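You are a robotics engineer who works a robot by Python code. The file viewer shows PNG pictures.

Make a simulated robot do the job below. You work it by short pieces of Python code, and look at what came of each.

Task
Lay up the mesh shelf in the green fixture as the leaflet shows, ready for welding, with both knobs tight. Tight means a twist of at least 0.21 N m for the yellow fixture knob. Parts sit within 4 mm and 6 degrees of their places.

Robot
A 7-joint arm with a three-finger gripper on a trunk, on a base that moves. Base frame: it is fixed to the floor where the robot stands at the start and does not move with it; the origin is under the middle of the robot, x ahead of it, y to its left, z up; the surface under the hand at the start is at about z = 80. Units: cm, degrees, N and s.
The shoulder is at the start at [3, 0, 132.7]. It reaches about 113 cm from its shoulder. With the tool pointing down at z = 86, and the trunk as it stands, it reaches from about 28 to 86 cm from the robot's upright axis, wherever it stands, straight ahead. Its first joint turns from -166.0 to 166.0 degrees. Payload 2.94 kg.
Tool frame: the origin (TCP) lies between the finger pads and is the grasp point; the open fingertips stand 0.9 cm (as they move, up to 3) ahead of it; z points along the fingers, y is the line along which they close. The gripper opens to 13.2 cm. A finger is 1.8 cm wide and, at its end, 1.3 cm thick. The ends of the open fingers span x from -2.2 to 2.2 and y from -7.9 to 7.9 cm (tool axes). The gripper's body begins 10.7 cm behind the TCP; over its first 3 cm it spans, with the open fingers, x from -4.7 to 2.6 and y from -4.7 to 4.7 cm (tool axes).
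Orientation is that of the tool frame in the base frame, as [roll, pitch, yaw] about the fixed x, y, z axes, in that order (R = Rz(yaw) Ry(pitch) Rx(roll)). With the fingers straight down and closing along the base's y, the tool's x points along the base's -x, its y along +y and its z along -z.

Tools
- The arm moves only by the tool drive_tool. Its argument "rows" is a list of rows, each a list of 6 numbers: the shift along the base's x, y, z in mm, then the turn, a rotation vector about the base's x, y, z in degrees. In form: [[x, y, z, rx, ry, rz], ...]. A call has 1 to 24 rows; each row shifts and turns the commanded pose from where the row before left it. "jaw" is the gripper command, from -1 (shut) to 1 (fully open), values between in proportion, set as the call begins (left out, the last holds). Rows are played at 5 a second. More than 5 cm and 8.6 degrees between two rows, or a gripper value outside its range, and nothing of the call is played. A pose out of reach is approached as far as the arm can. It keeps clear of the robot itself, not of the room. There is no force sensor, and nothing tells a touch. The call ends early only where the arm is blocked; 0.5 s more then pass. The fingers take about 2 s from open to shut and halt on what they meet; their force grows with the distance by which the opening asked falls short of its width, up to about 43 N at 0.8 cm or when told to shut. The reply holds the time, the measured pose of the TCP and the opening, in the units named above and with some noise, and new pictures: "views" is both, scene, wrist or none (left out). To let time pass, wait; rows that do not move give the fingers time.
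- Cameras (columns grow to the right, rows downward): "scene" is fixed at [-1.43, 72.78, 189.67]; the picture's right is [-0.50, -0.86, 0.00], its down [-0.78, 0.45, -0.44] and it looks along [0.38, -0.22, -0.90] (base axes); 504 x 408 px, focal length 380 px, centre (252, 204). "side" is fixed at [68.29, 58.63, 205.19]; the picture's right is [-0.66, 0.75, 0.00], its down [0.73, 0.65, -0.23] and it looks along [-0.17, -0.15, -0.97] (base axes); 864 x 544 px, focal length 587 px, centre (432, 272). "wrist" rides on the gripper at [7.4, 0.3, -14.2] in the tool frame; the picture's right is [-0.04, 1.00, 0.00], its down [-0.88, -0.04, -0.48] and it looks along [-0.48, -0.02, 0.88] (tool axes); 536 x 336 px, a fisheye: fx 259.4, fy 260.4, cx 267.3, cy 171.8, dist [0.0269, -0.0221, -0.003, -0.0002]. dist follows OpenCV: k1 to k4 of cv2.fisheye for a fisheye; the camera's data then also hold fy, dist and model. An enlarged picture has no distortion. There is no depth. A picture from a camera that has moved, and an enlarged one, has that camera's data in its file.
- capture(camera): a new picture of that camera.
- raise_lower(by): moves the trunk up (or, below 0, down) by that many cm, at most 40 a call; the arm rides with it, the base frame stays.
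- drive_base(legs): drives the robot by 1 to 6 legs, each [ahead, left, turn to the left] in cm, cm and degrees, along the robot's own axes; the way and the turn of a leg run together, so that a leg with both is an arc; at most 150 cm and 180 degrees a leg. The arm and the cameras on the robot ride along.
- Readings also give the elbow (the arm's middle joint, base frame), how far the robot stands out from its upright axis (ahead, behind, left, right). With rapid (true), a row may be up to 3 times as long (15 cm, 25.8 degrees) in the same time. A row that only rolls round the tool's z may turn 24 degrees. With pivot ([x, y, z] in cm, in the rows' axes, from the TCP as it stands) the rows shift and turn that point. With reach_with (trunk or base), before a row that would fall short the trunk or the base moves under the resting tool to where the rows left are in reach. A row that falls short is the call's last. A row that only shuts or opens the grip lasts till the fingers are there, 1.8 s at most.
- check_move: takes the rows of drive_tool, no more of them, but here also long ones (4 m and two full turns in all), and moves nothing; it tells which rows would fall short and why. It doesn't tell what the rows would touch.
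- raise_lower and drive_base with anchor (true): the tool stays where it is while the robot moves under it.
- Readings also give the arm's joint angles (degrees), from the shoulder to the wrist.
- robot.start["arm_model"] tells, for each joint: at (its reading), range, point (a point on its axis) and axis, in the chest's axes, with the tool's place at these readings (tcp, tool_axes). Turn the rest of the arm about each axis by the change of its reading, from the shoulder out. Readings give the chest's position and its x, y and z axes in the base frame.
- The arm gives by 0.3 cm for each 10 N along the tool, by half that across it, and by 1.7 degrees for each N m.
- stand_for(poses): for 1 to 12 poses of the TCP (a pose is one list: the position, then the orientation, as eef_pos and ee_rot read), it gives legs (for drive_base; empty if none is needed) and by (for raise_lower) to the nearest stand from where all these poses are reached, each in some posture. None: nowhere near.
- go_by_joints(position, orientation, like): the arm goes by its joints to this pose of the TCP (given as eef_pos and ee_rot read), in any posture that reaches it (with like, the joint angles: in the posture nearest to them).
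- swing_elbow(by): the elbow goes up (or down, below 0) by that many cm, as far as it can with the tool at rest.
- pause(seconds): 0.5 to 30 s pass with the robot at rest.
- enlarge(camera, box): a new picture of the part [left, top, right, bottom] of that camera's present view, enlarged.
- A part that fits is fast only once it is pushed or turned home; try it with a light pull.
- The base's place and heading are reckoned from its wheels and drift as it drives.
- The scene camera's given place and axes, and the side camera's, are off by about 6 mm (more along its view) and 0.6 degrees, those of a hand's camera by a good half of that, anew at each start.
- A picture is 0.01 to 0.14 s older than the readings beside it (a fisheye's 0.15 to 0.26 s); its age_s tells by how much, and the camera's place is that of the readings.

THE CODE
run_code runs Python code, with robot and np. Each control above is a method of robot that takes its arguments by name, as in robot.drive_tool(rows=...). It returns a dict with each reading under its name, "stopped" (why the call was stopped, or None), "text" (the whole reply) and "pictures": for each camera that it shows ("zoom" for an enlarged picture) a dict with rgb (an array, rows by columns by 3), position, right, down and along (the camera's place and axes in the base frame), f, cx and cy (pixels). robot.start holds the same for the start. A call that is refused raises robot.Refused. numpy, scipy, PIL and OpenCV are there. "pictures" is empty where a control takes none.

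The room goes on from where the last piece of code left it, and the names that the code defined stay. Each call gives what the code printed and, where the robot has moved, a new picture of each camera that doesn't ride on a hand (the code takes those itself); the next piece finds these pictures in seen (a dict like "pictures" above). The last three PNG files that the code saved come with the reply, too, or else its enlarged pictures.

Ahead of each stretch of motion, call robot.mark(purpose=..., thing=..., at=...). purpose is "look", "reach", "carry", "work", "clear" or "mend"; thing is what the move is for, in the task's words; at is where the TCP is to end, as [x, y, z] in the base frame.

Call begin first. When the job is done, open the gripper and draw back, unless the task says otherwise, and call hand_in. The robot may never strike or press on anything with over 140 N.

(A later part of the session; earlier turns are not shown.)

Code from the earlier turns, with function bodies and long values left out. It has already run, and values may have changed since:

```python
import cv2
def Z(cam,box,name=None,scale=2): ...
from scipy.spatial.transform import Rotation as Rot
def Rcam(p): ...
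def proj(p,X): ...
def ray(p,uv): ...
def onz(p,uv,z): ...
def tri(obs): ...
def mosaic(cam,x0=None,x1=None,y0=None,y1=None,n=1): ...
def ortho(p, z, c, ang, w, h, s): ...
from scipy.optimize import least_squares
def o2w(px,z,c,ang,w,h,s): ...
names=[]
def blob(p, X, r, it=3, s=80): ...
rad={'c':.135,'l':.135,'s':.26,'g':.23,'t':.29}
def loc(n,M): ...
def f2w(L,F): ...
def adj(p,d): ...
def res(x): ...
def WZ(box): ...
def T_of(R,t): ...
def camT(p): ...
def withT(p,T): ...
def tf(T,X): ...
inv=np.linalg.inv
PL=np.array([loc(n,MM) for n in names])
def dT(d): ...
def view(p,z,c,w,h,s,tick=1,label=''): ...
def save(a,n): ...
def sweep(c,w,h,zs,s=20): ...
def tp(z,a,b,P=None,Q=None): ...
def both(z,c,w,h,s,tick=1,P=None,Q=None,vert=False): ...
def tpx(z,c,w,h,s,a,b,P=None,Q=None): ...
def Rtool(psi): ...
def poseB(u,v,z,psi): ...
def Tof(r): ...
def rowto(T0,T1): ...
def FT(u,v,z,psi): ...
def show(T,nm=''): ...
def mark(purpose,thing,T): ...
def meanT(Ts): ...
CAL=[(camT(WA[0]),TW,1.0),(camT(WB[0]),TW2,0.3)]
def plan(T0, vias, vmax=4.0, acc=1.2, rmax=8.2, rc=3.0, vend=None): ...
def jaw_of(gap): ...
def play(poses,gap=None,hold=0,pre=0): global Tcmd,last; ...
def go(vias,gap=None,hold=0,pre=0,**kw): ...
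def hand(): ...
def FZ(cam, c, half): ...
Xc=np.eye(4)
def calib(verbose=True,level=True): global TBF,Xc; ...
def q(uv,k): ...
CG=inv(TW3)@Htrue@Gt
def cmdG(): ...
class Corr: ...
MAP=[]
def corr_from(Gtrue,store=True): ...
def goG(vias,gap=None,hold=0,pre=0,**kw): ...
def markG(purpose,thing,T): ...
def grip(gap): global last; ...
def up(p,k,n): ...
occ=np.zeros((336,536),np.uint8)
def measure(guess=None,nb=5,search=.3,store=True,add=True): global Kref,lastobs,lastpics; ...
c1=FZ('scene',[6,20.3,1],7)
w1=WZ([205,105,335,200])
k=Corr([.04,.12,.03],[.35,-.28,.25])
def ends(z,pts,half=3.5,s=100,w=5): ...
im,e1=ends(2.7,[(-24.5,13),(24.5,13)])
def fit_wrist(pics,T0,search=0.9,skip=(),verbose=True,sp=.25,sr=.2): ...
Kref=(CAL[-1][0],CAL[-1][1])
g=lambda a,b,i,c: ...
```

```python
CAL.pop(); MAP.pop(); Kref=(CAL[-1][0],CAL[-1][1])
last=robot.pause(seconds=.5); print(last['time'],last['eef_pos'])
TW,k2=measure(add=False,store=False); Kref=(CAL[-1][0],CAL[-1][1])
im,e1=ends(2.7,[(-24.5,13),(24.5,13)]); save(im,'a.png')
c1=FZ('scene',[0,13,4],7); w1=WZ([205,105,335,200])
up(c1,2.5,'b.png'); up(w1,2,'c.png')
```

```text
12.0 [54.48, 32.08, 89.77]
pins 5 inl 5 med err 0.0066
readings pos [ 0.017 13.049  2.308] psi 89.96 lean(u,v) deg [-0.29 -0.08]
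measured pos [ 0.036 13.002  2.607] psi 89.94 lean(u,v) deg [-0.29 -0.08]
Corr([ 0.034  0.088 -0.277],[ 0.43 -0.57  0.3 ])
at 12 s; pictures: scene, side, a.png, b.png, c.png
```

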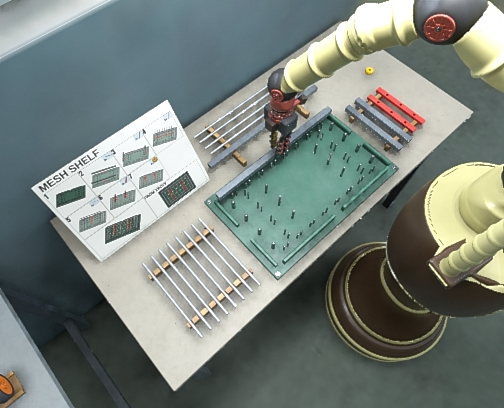

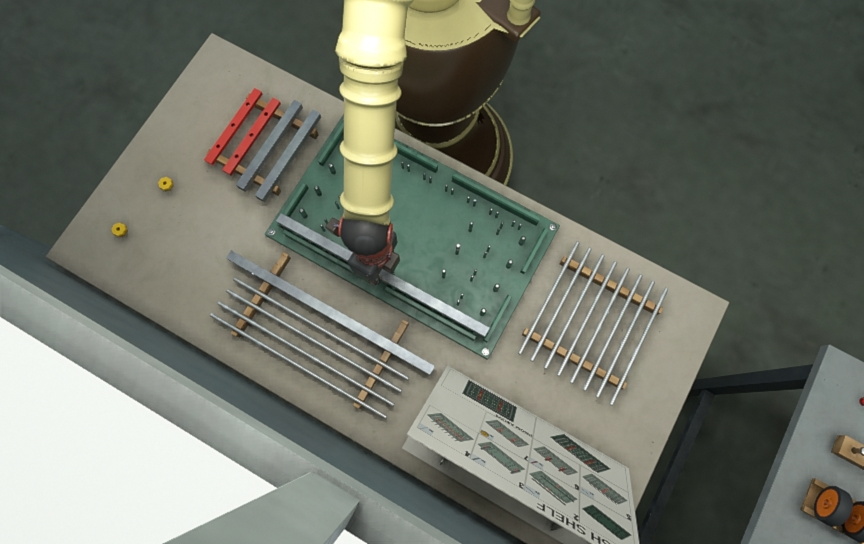

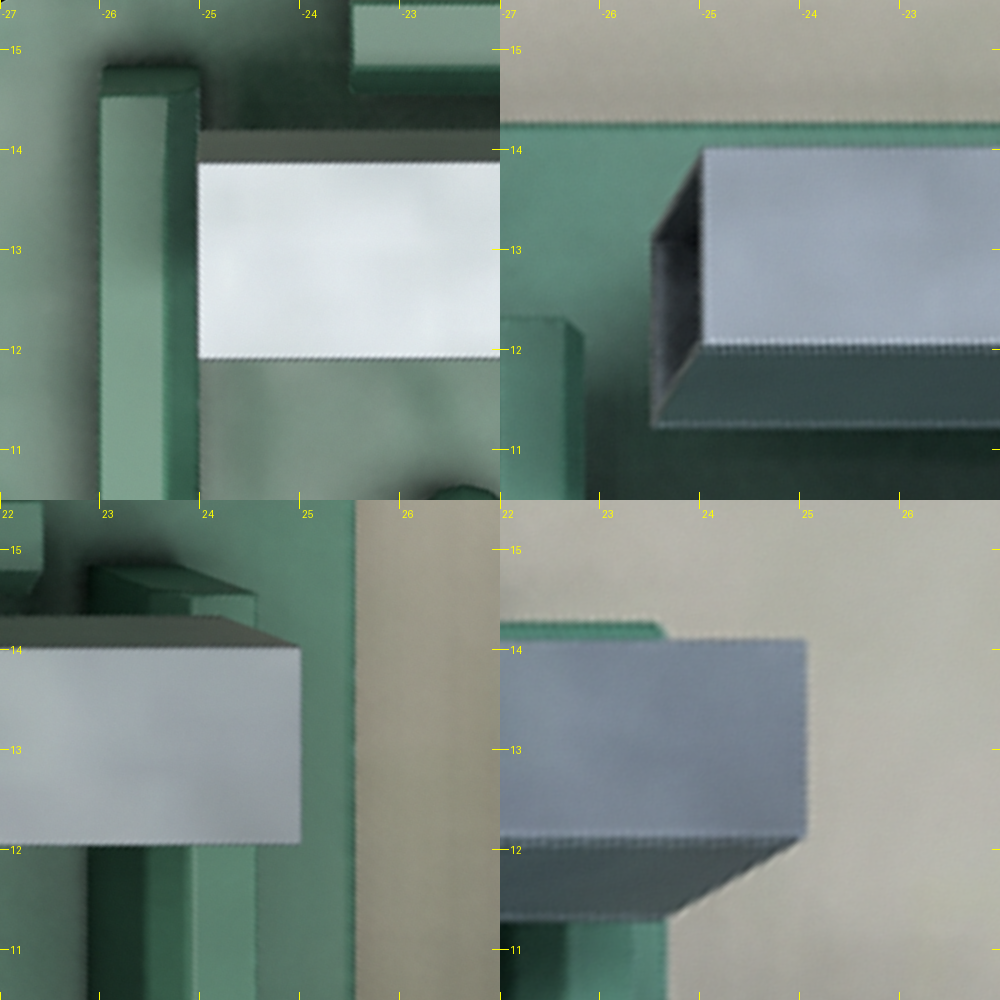

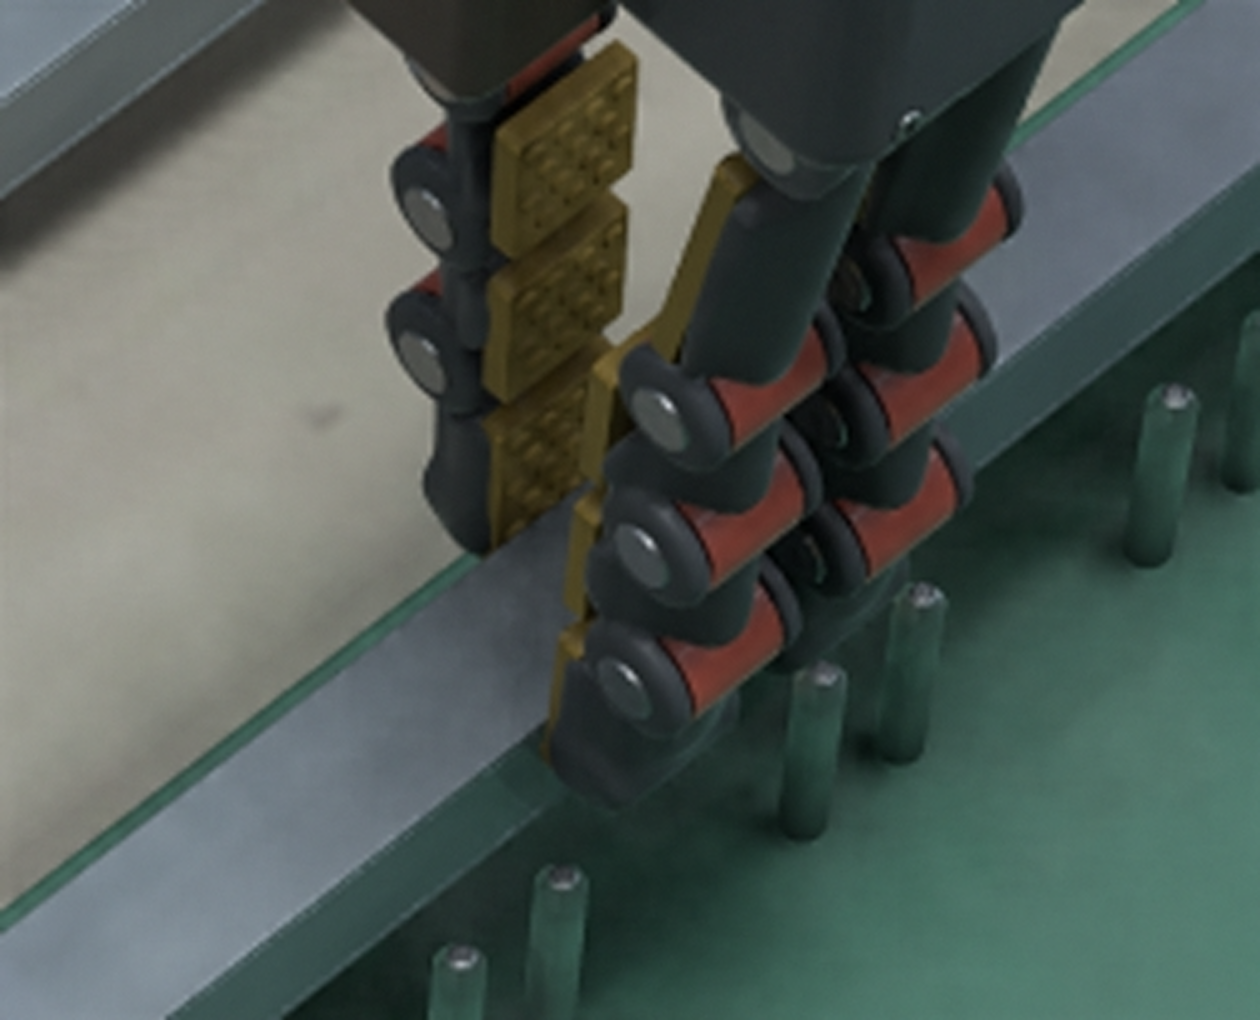

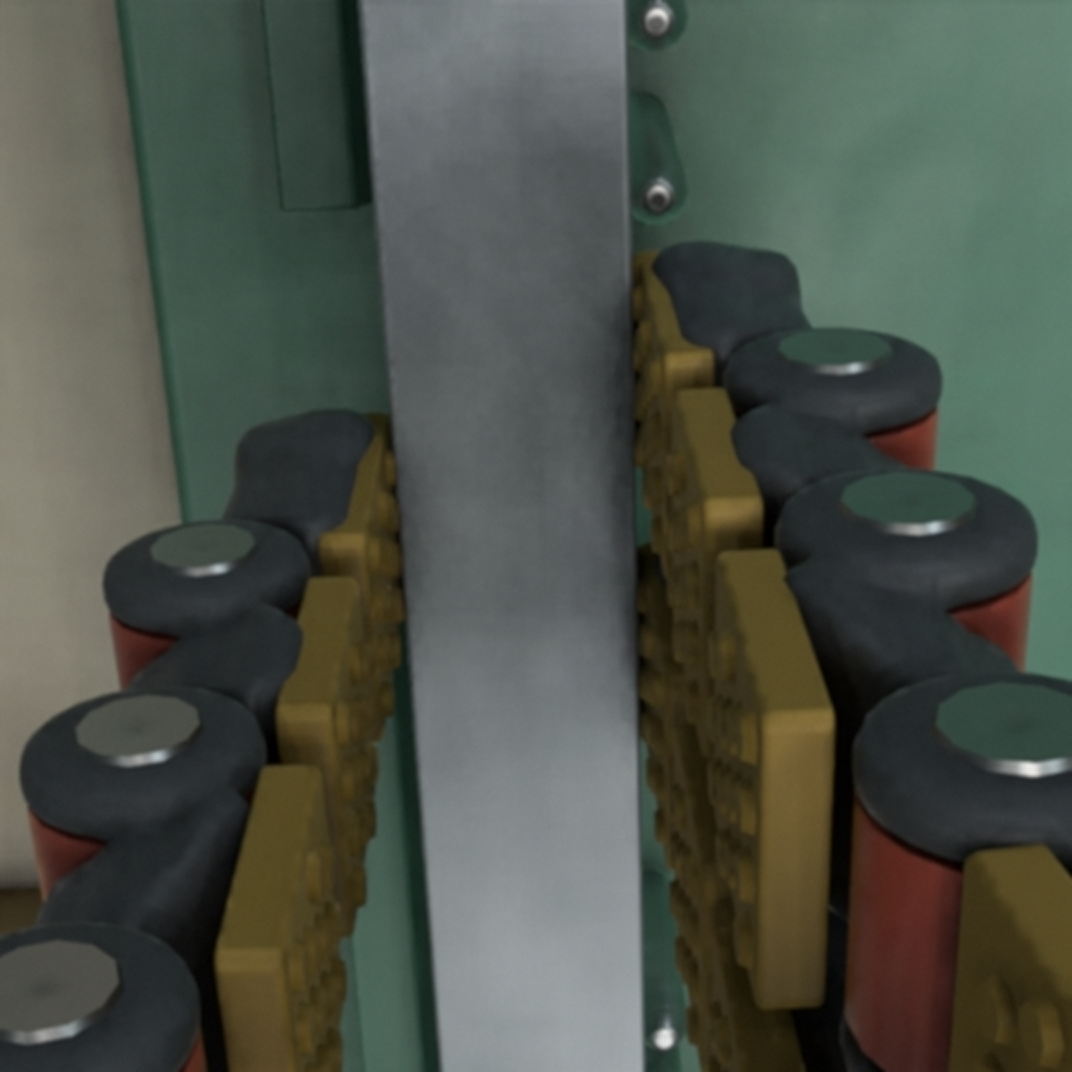

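```python
def nudge(T,t,r=(0,0,0)): return Corr(t,r)(T)
T1=nudge(cmdG(),[.03,-.01,-2.32],[0,-.1,-.14])
markG('carry','long bar',T1)
goG([nudge(T1,[0,0,1.4]),T1],vmax=1,acc=.5,vend=.3,rc=.5,hold=1)
im,e1=ends(0.55,[(-24.5,13),(24.5,13)]); save(im,'a.png')
c1=FZ('scene',[0,13,2],7); up(c1,2.5,'b.png')
K,p=hand(); show(Kref[1]@inv(Kref[0]@Xc)@K@Xc@CG,'by readings')
```

```text
rows 5 t 13.3 gap 1.99 J [-31.9, 32.0, 26.9, 86.9, -0.2, 33.8, -70.2]
by readings pos [ 0.073 12.98   0.096] psi 90.05 lean(u,v) deg [-0.51 -0.05]
at 13 s; pictures: scene, side, a.png, b.png
```

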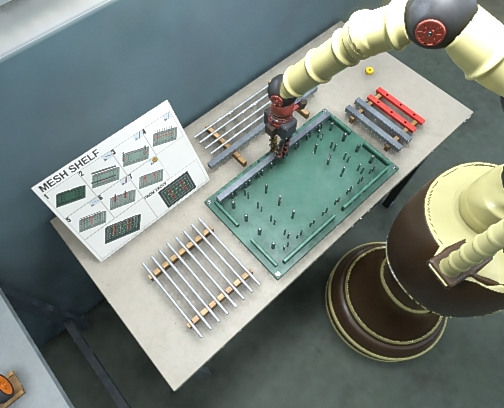

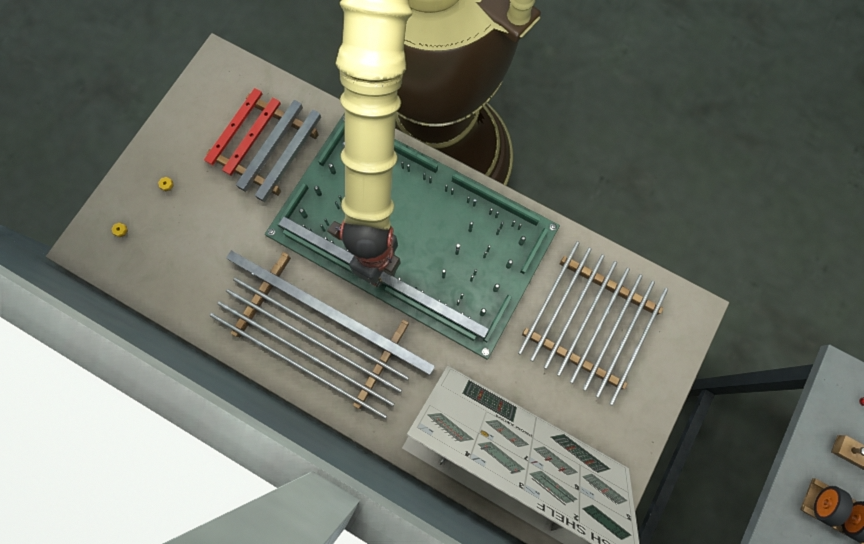

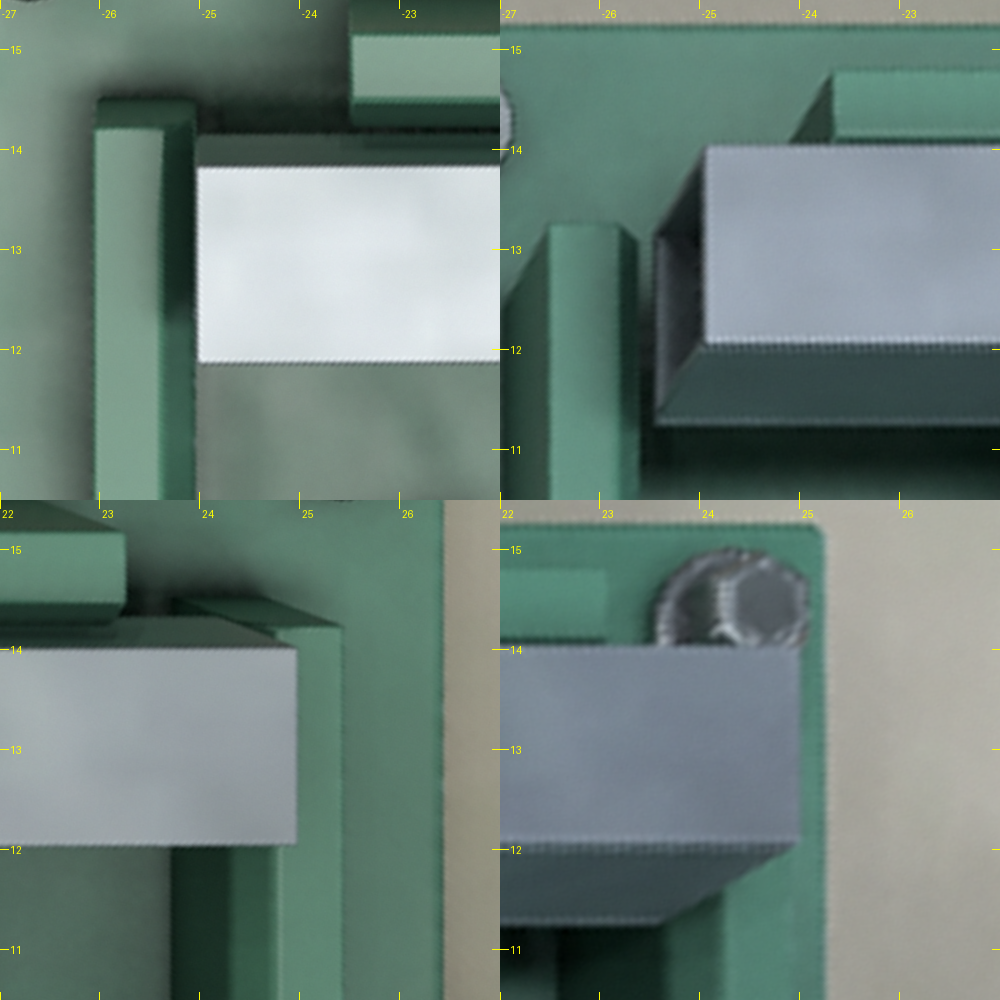

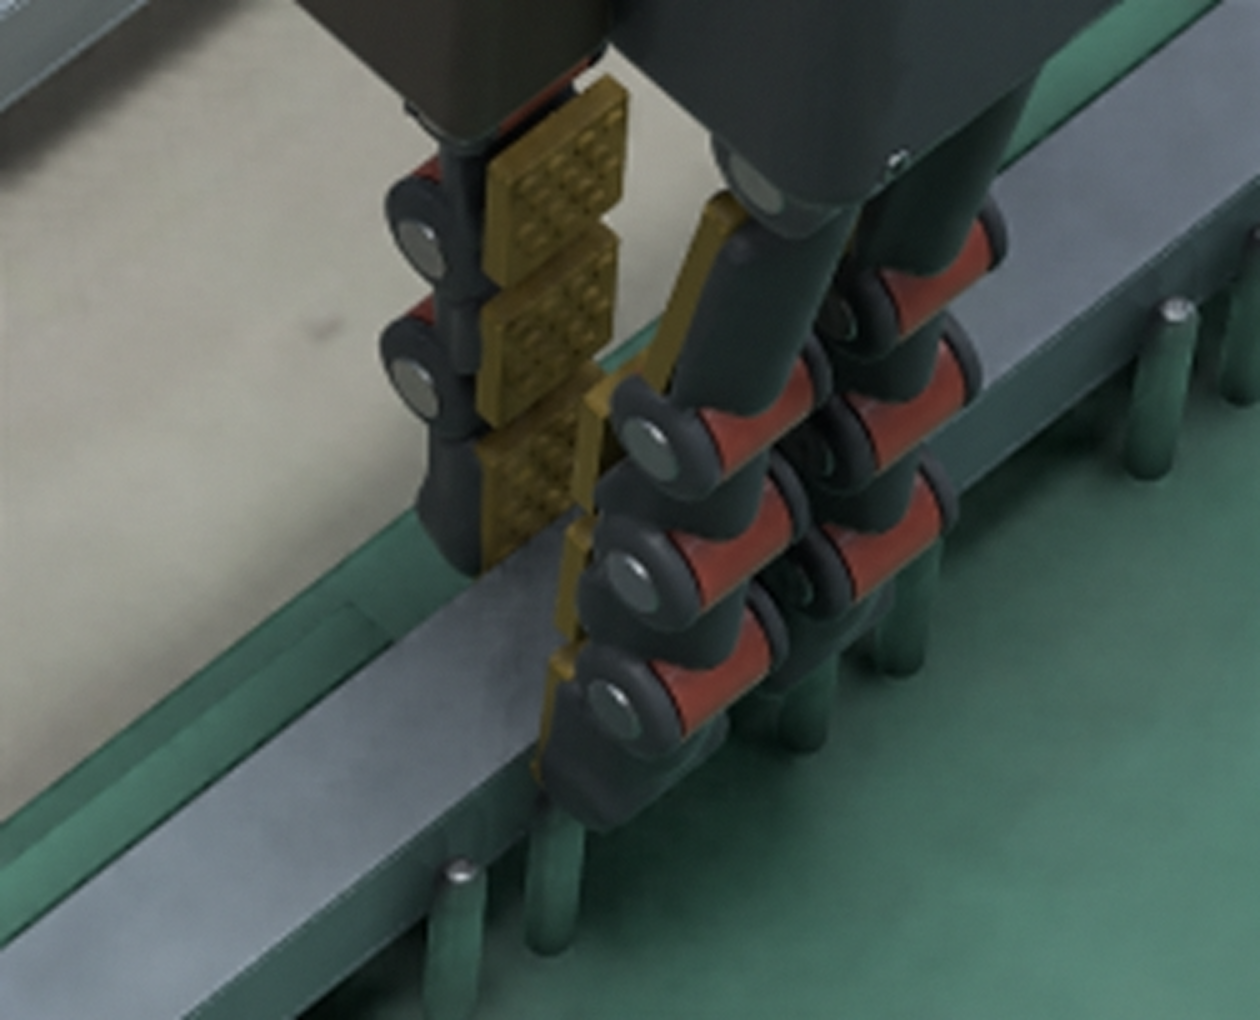

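```python
markG('clear','long bar',nudge(cmdG(),[0,0,2]))
grip(3.3)
k=Corr([.03,.15,0.0],[.4,-.25,.22])
markG('reach','second long bar',k(FT(6.01,24.8,-0.85,90)))
goG([nudge(cmdG(),[0,0,2.6]),k(FT(6.01,24.8,2.8,90)),k(FT(6.01,24.8,1.0,90))],vmax=3.5,acc=1,vend=.7,rc=[1.5,1.5],hold=1)
TW,k2=measure(add=False)
im,e1=ends(-1.05,[(-24.5,13),(24.5,13)]); save(im,'a.png')
c1=FZ('scene',[6,24.8,2],7); w1=WZ([205,105,335,200]); up(c1,2,'b.png'); up(w1,1.5,'c.png')
```

```text
grip t 14.3 gap 3.37 None
rows 9 t 16.7 gap 3.37 J [-24.2, 43.5, 20.4, 71.0, -0.8, 44.4, -77.5]
pins 21 inl 20 med err 0.0116
readings pos [ 6.002 24.761  0.872] psi 90.00 lean(u,v) deg [-0.04  0.18]
measured pos [ 6.016 24.902  1.073] psi 90.16 lean(u,v) deg [0.22 0.19]
Corr([ 0.024  0.048 -0.073],[ 0.21 -0.03  0.06])
at 17 s; pictures: scene, side, a.png, b.png, c.png
```

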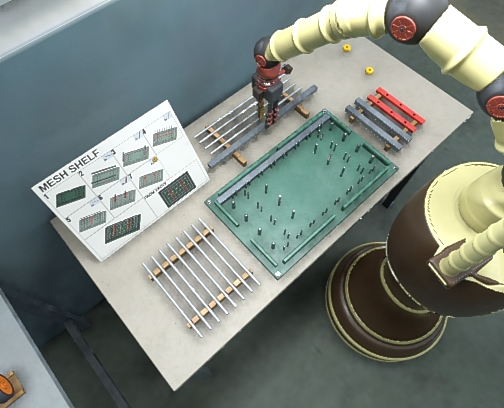

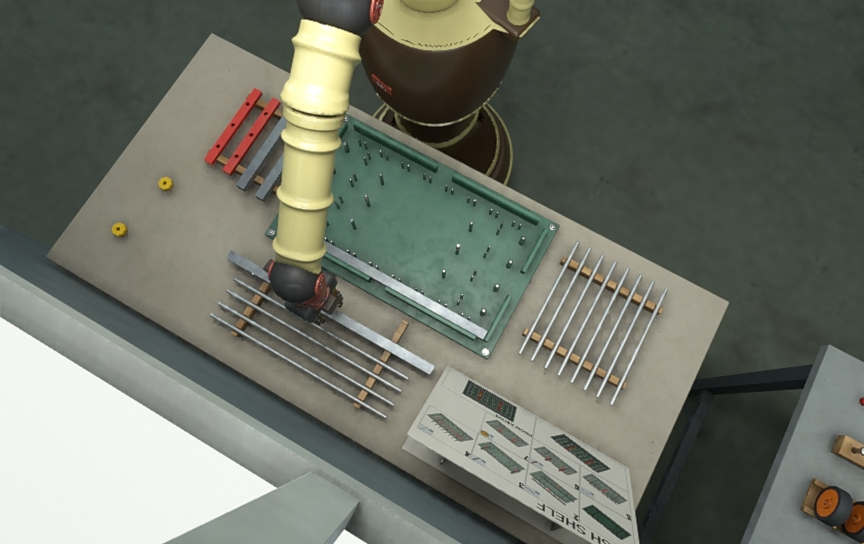

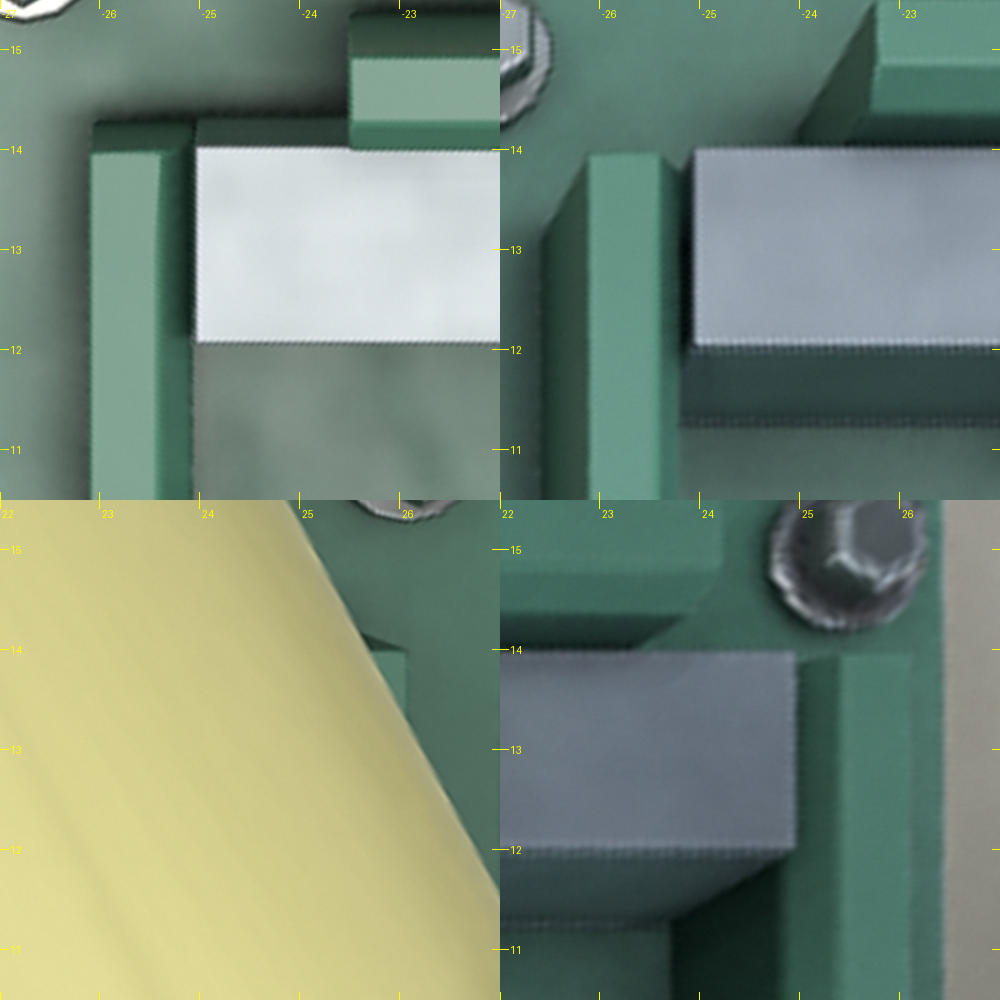

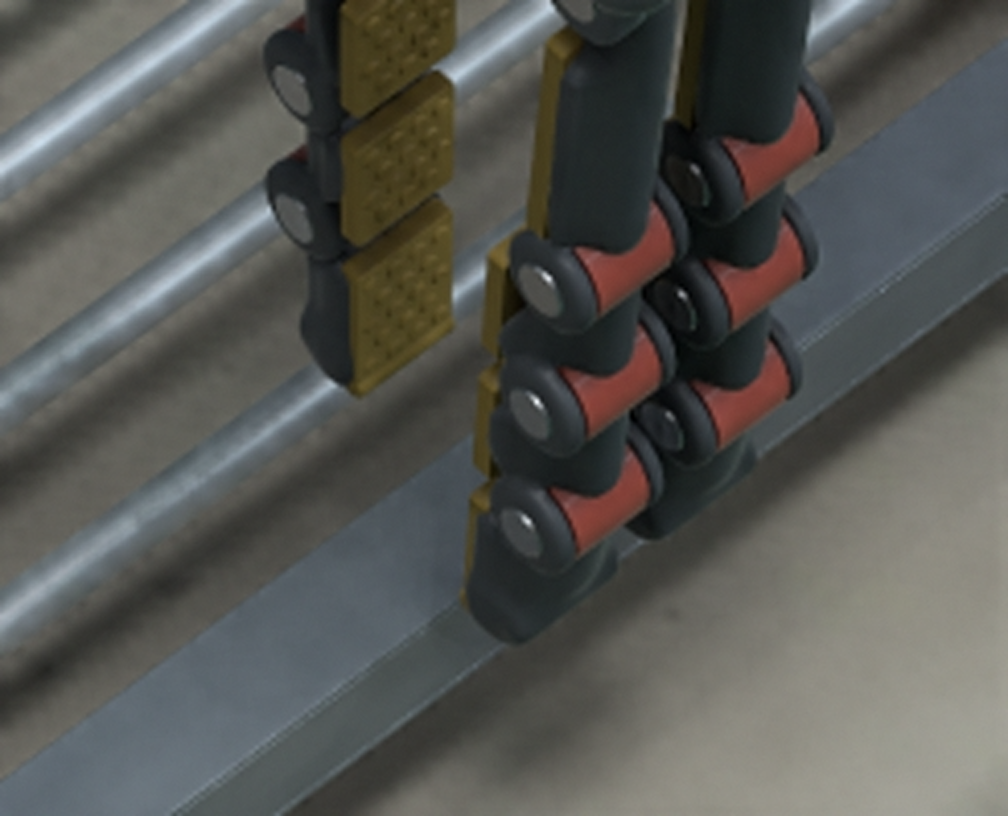

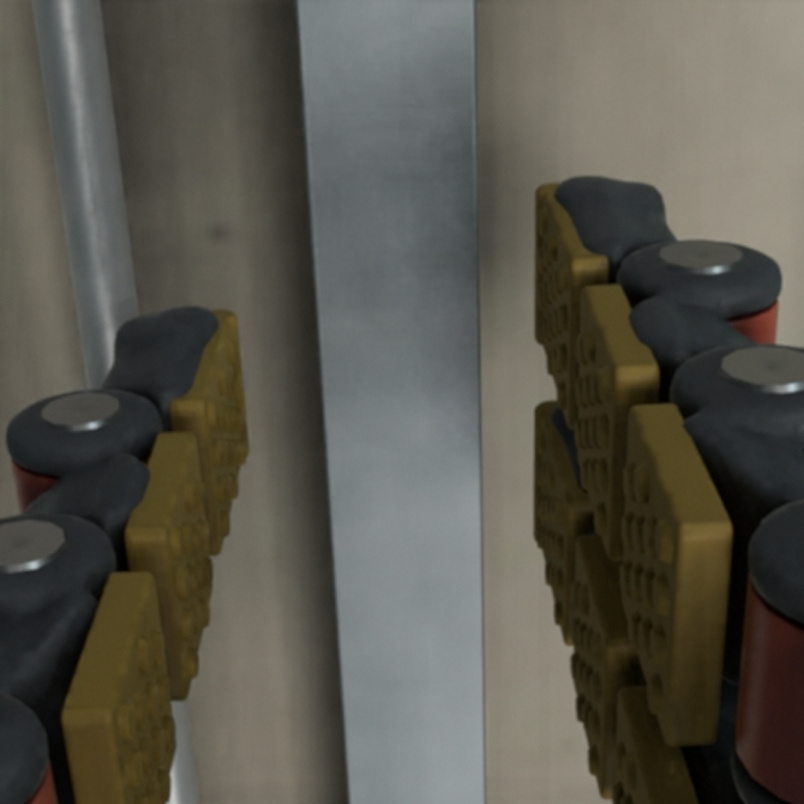

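```python
k=Corr([.024,.06,-.05],[.25,-.1,.1])
goG([k(FT(6.01,24.8,-0.85,90))],vmax=1.2,acc=.6,vend=.5)
grip(0)
TW,k2=measure(add=False)
c1=FZ('scene',[6,24.8,1],7); up(c1,2,'b.png')
```

```text
rows 4 t 17.8 gap 3.37 J [-24.0, 45.2, 20.7, 70.1, -0.3, 43.7, -78.0]
grip t 19.2 gap 2.02 None
pins 8 inl 8 med err 0.0053
readings pos [ 6.027 24.938 -0.746] psi 90.09 lean(u,v) deg [-0.36 -0.02]
measured pos [ 5.985 24.728 -0.866] psi 90.04 lean(u,v) deg [-0.27  0.  ]
Corr([ 0.049  0.132 -0.034],[ 0.25 -0.37  0.06])
at 19 s; pictures: scene, side, b.png
```

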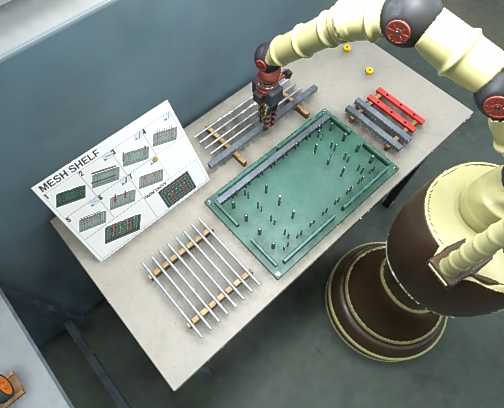

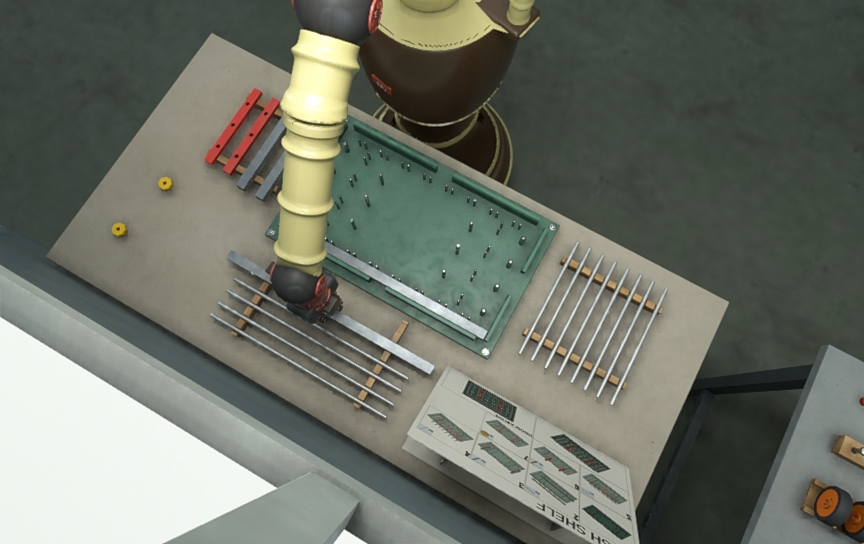

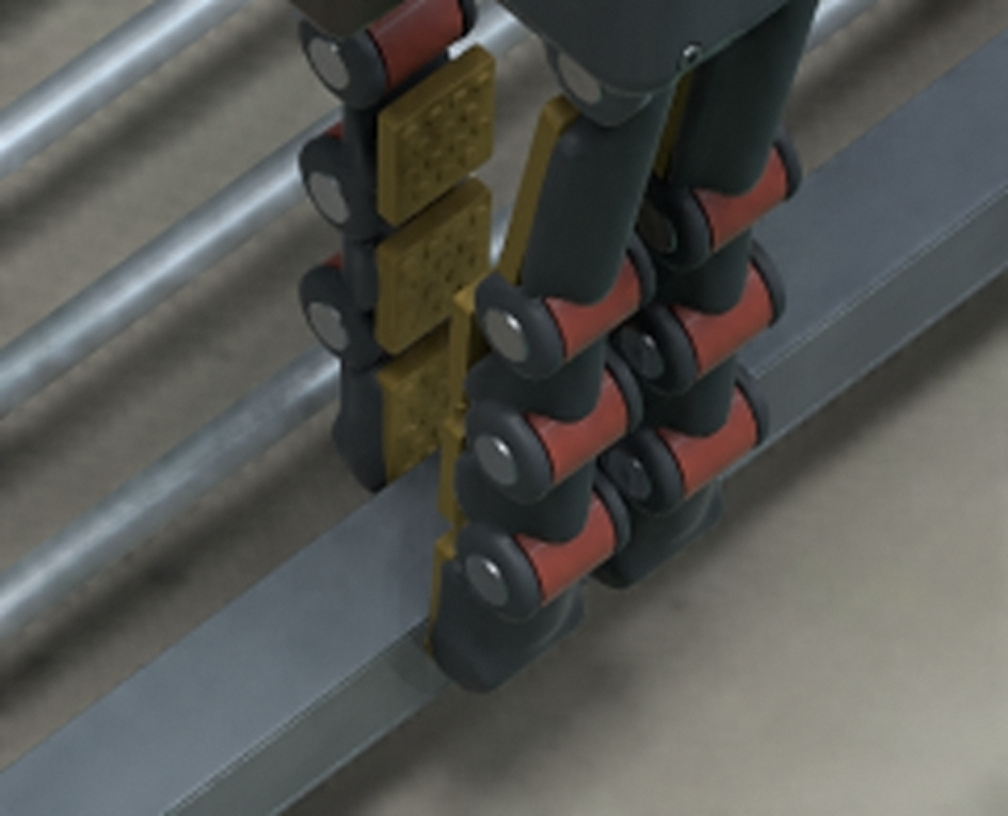

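```python
kp=Corr([.03,.0,0.0],[.25,-.2,.1])
markG('carry','second long bar',kp(FT(-0.02,-13.0,0.1,90)))
goG([nudge(cmdG(),[0,0,5]),kp(FT(5.5,16,7.5,90)),kp(FT(-0.02,-13.0,7.5,90)),kp(FT(-0.02,-13.0,2.6,90))],vmax=3.5,acc=.7,vend=.6,rc=[3,3,3],hold=1)
TW,k2=measure(add=False)
im,e1=ends(3.1,[(-24.5,-13),(24.5,-13)]); save(im,'a.png')
```

```text
rows 19 t 23.4 gap 2.02 J [-45.9, 4.5, 39.2, 118.8, -0.9, 17.3, -55.5]
pins 24 inl 22 med err 0.0112
readings pos [ -0.023 -13.32    2.775] psi 90.10 lean(u,v) deg [ 0.05 -0.19]
measured pos [ -0.05  -13.223   2.977] psi 90.25 lean(u,v) deg [0.05 0.04]
Corr([ 0.06   0.223 -0.377],[ 0.21 -0.15 -0.15])
at 23 s; pictures: scene, side, a.png
```

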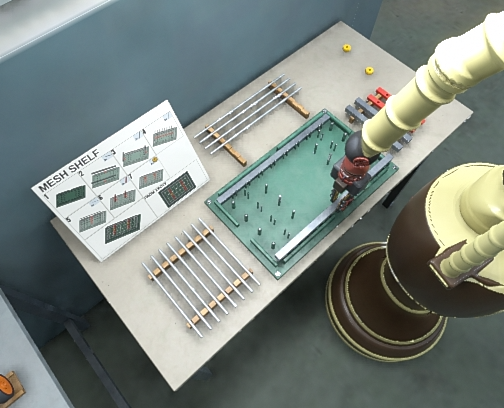

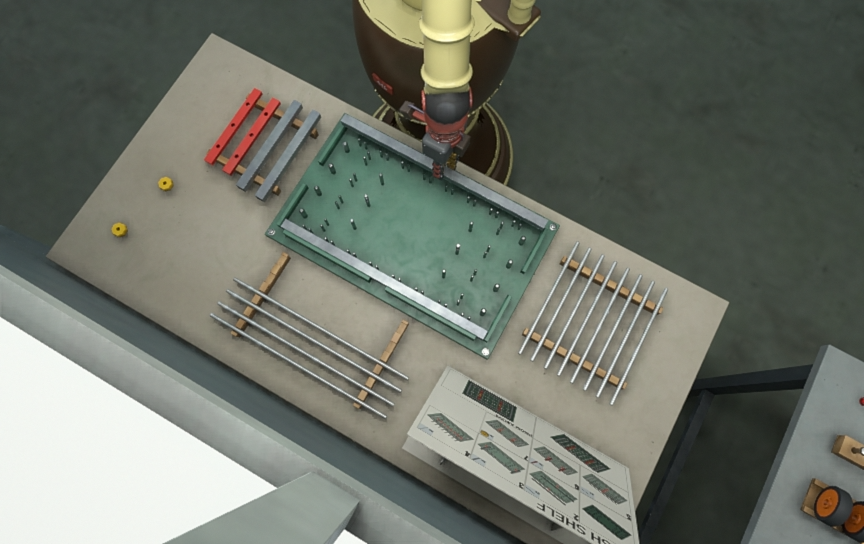

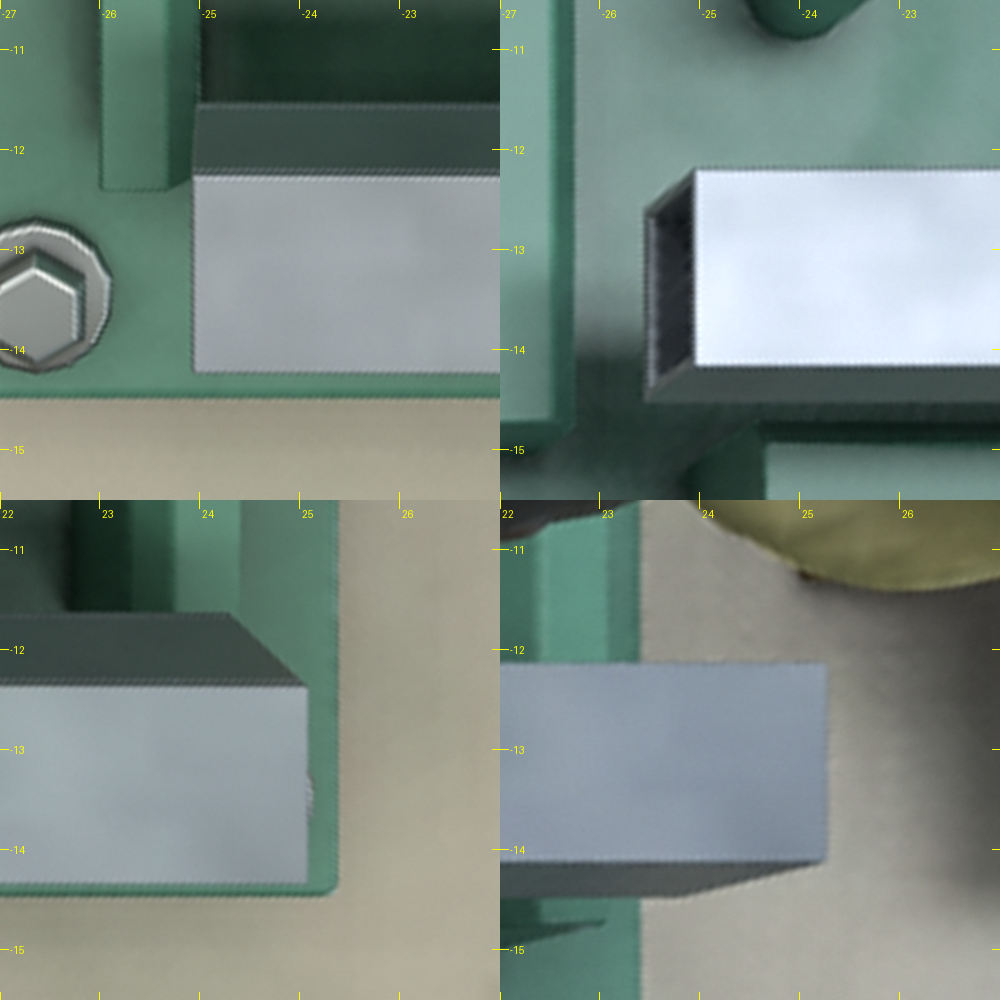

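```python
g=lambda a,b,i,c:tpx(3.1,c,5,5,100,a,b,*e1[i])
A=[g((193,176),(695,169),0,(-24.5,-13)),g((193,372),(695,365),0,(-24.5,-13)),g((307,187),(827,163),1,(24.5,-13)),g((307,383),(827,360),1,(24.5,-13))]
print(A)
L=(A[0][0]+A[1][0])/2; R_=(A[2][0]+A[3][0])/2; print((L+R_)/2, np.degrees((R_-L)/50))
c1=FZ('scene',[0,-13,4],7); s1=FZ('side',[0,-13,4],7); up(c1,2,'b.png'); up(s1,1.3,'a.png')
```

```text
[(array([-25.069, -12.22 ,   3.211]), 0.006), (array([-25.069, -14.178,   3.211]), 0.006), (array([ 24.912, -12.218,   3.549]), 0.021), (array([ 24.918, -14.176,   3.537]), 0.023)]
[ -0.077 -13.198   3.377] [57.277  0.002  0.38 ]
at 23 s; pictures: b.png, a.png
```

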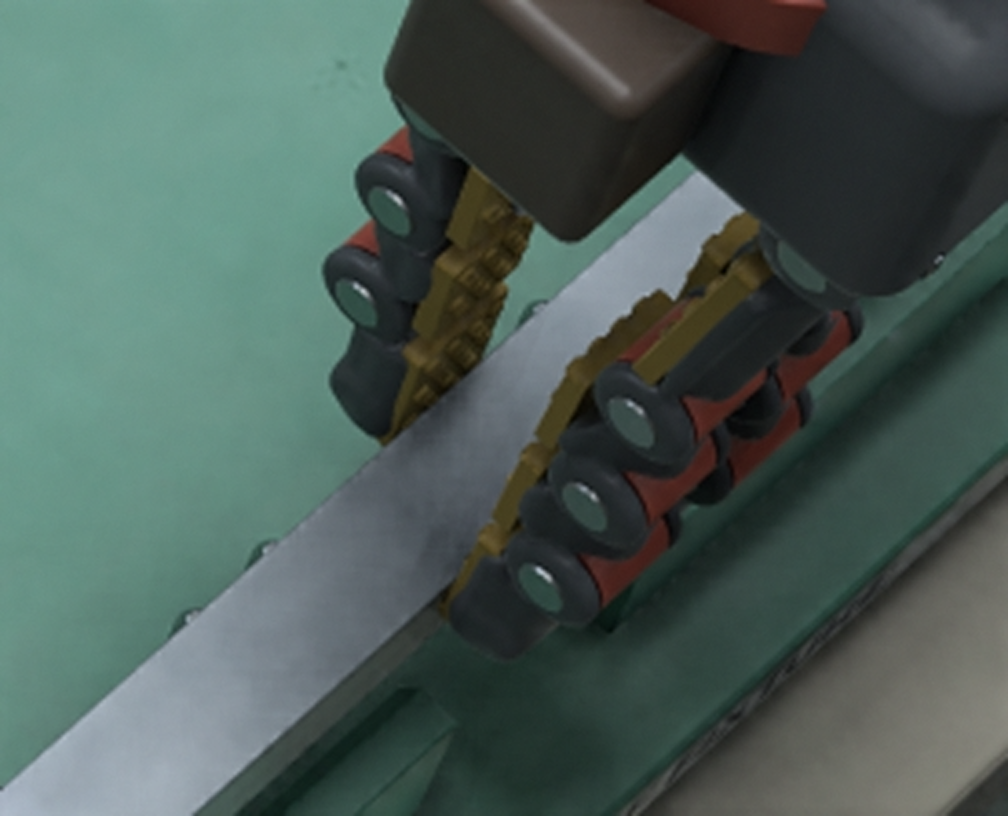

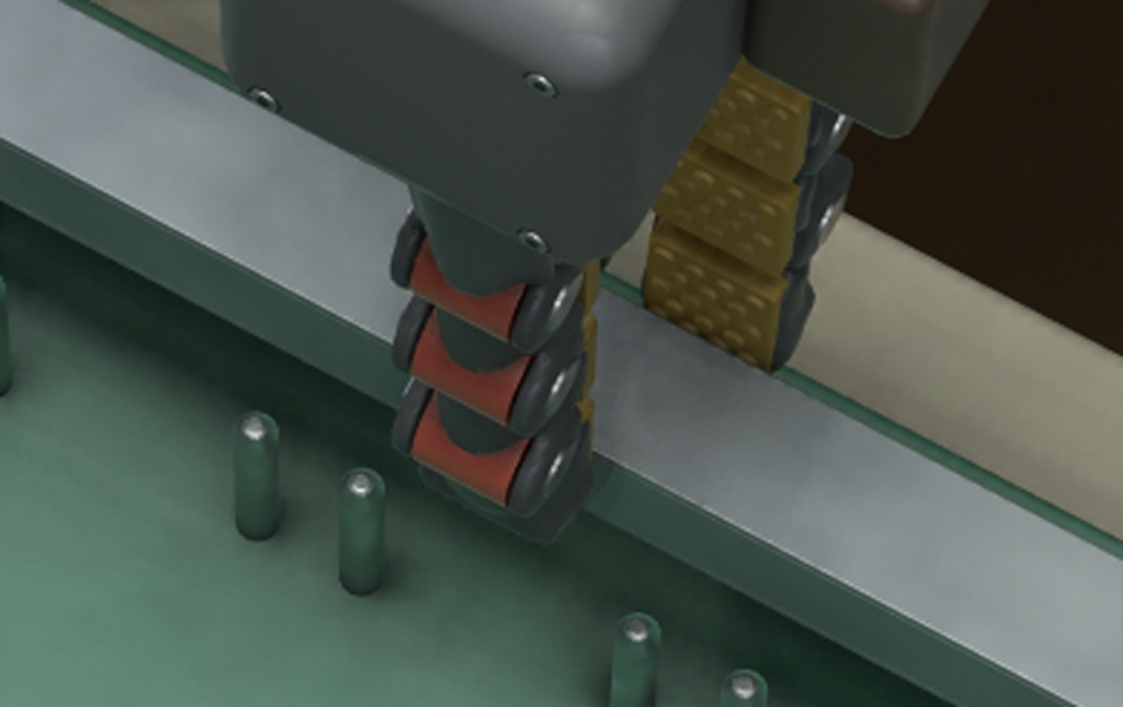

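```python
T1=nudge(cmdG(),[.07,.18,-2.8],[0,.33,0])
markG('carry','second long bar',T1)
goG([nudge(T1,[0,0,1.9]),T1],vmax=1,acc=.5,vend=.3,rc=.5,hold=1)
im,e1=ends(0.6,[(-24.5,-13),(24.5,-13)]); save(im,'a.png')
c1=FZ('scene',[0,-13,2],7); up(c1,2,'b.png')
```

```text
rows 6 t 24.9 gap 2.02 J [-45.4, 7.6, 41.1, 117.0, -0.1, 14.0, -56.7]
at 25 s; pictures: scene, side, a.png, b.png
```

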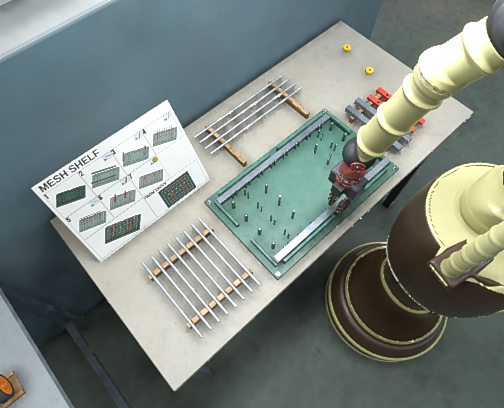

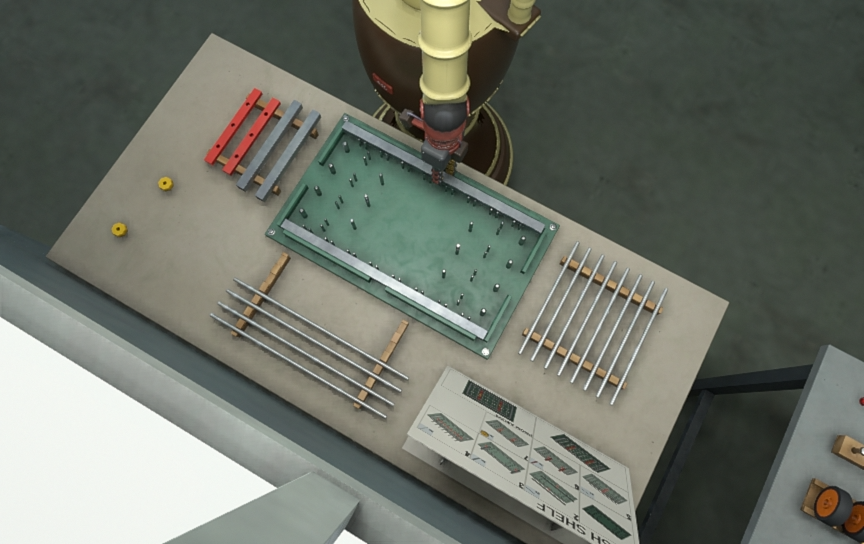

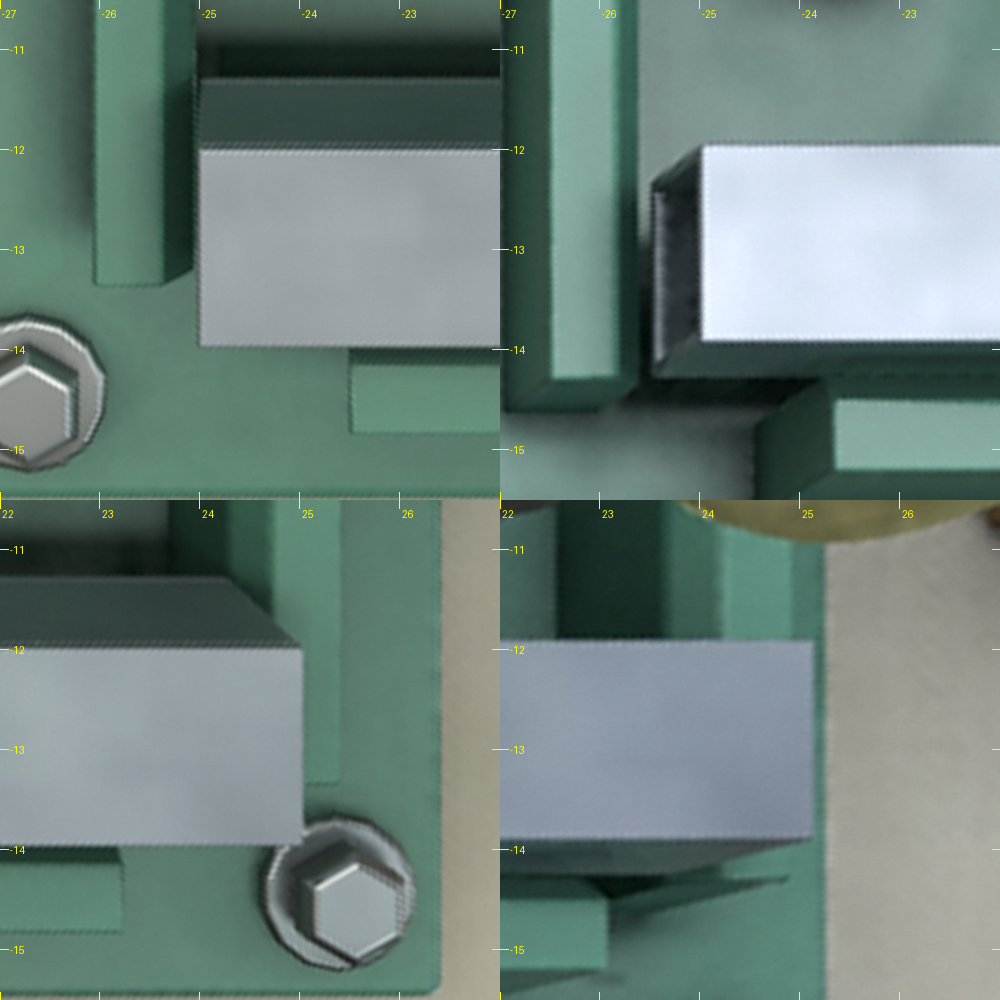

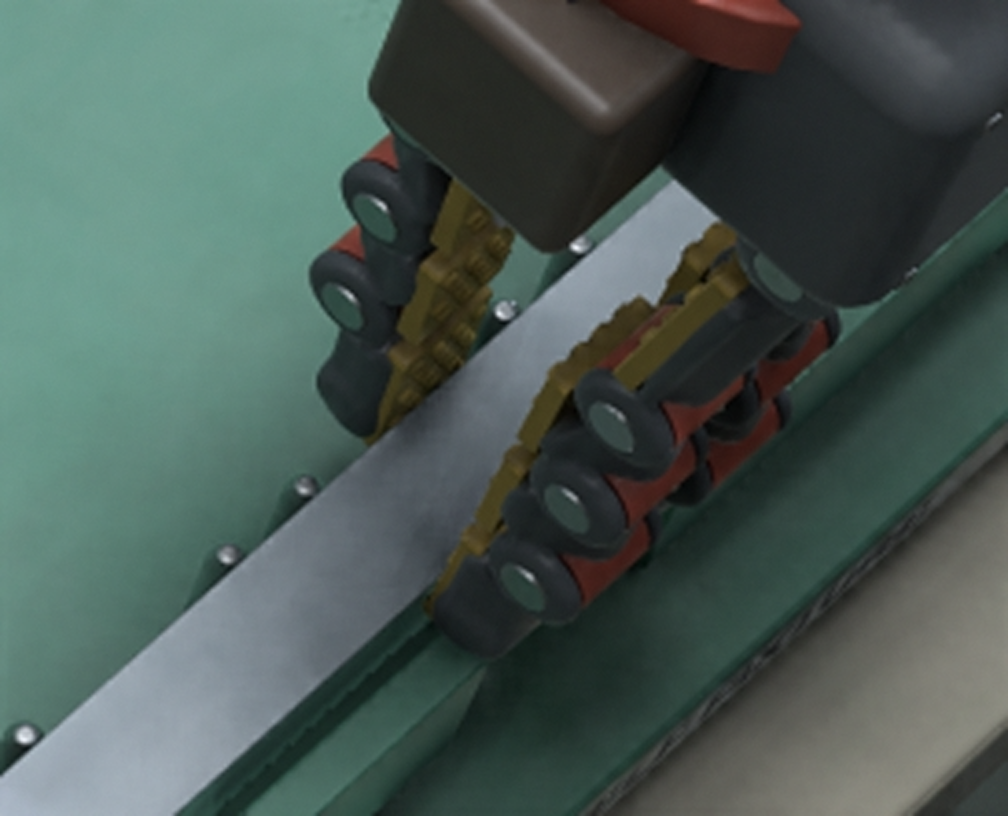

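```python
markG('clear','second long bar',nudge(cmdG(),[0,0,2]))
grip(3.3)
k=Corr([.05,.1,-.1],[.2,-.2,.1])
markG('reach','short bar',k(FT(32.52,-.99,-1.15,0)))
goG([nudge(cmdG(),[0,0,5.2]),k(FT(32.52,-.99,5.2,0)),k(FT(32.52,-.99,1.3,0))],vmax=4,acc=1.1,vend=.7,rc=[2.5,2.5],hold=1)
TW,k2=measure(add=False)
im,e1=ends(-1.05,[(-24.5,-13),(24.5,-13)]); save(im,'a.png')
c1=FZ('scene',[32.5,-1,2],7); w1=WZ([205,105,335,200]); up(c1,2,'b.png'); up(w1,1.5,'c.png')
```

```text
grip t 25.8 gap 3.34 None
rows 17 t 29.7 gap 3.34 J [3.5, 13.1, 37.4, 107.7, -0.4, 21.3, -15.4]
pins 23 inl 19 med err 0.0128
readings pos [32.416 -0.84   1.427] psi 0.23 lean(u,v) deg [-0.01  0.3 ]
measured pos [32.571 -0.919  1.31 ] psi 0.10 lean(u,v) deg [0.09 0.43]
Corr([-0.001  0.029 -0.11 ],[-0.23 -0.11  0.  ])
at 30 s; pictures: scene, side, a.png, b.png, c.png
```

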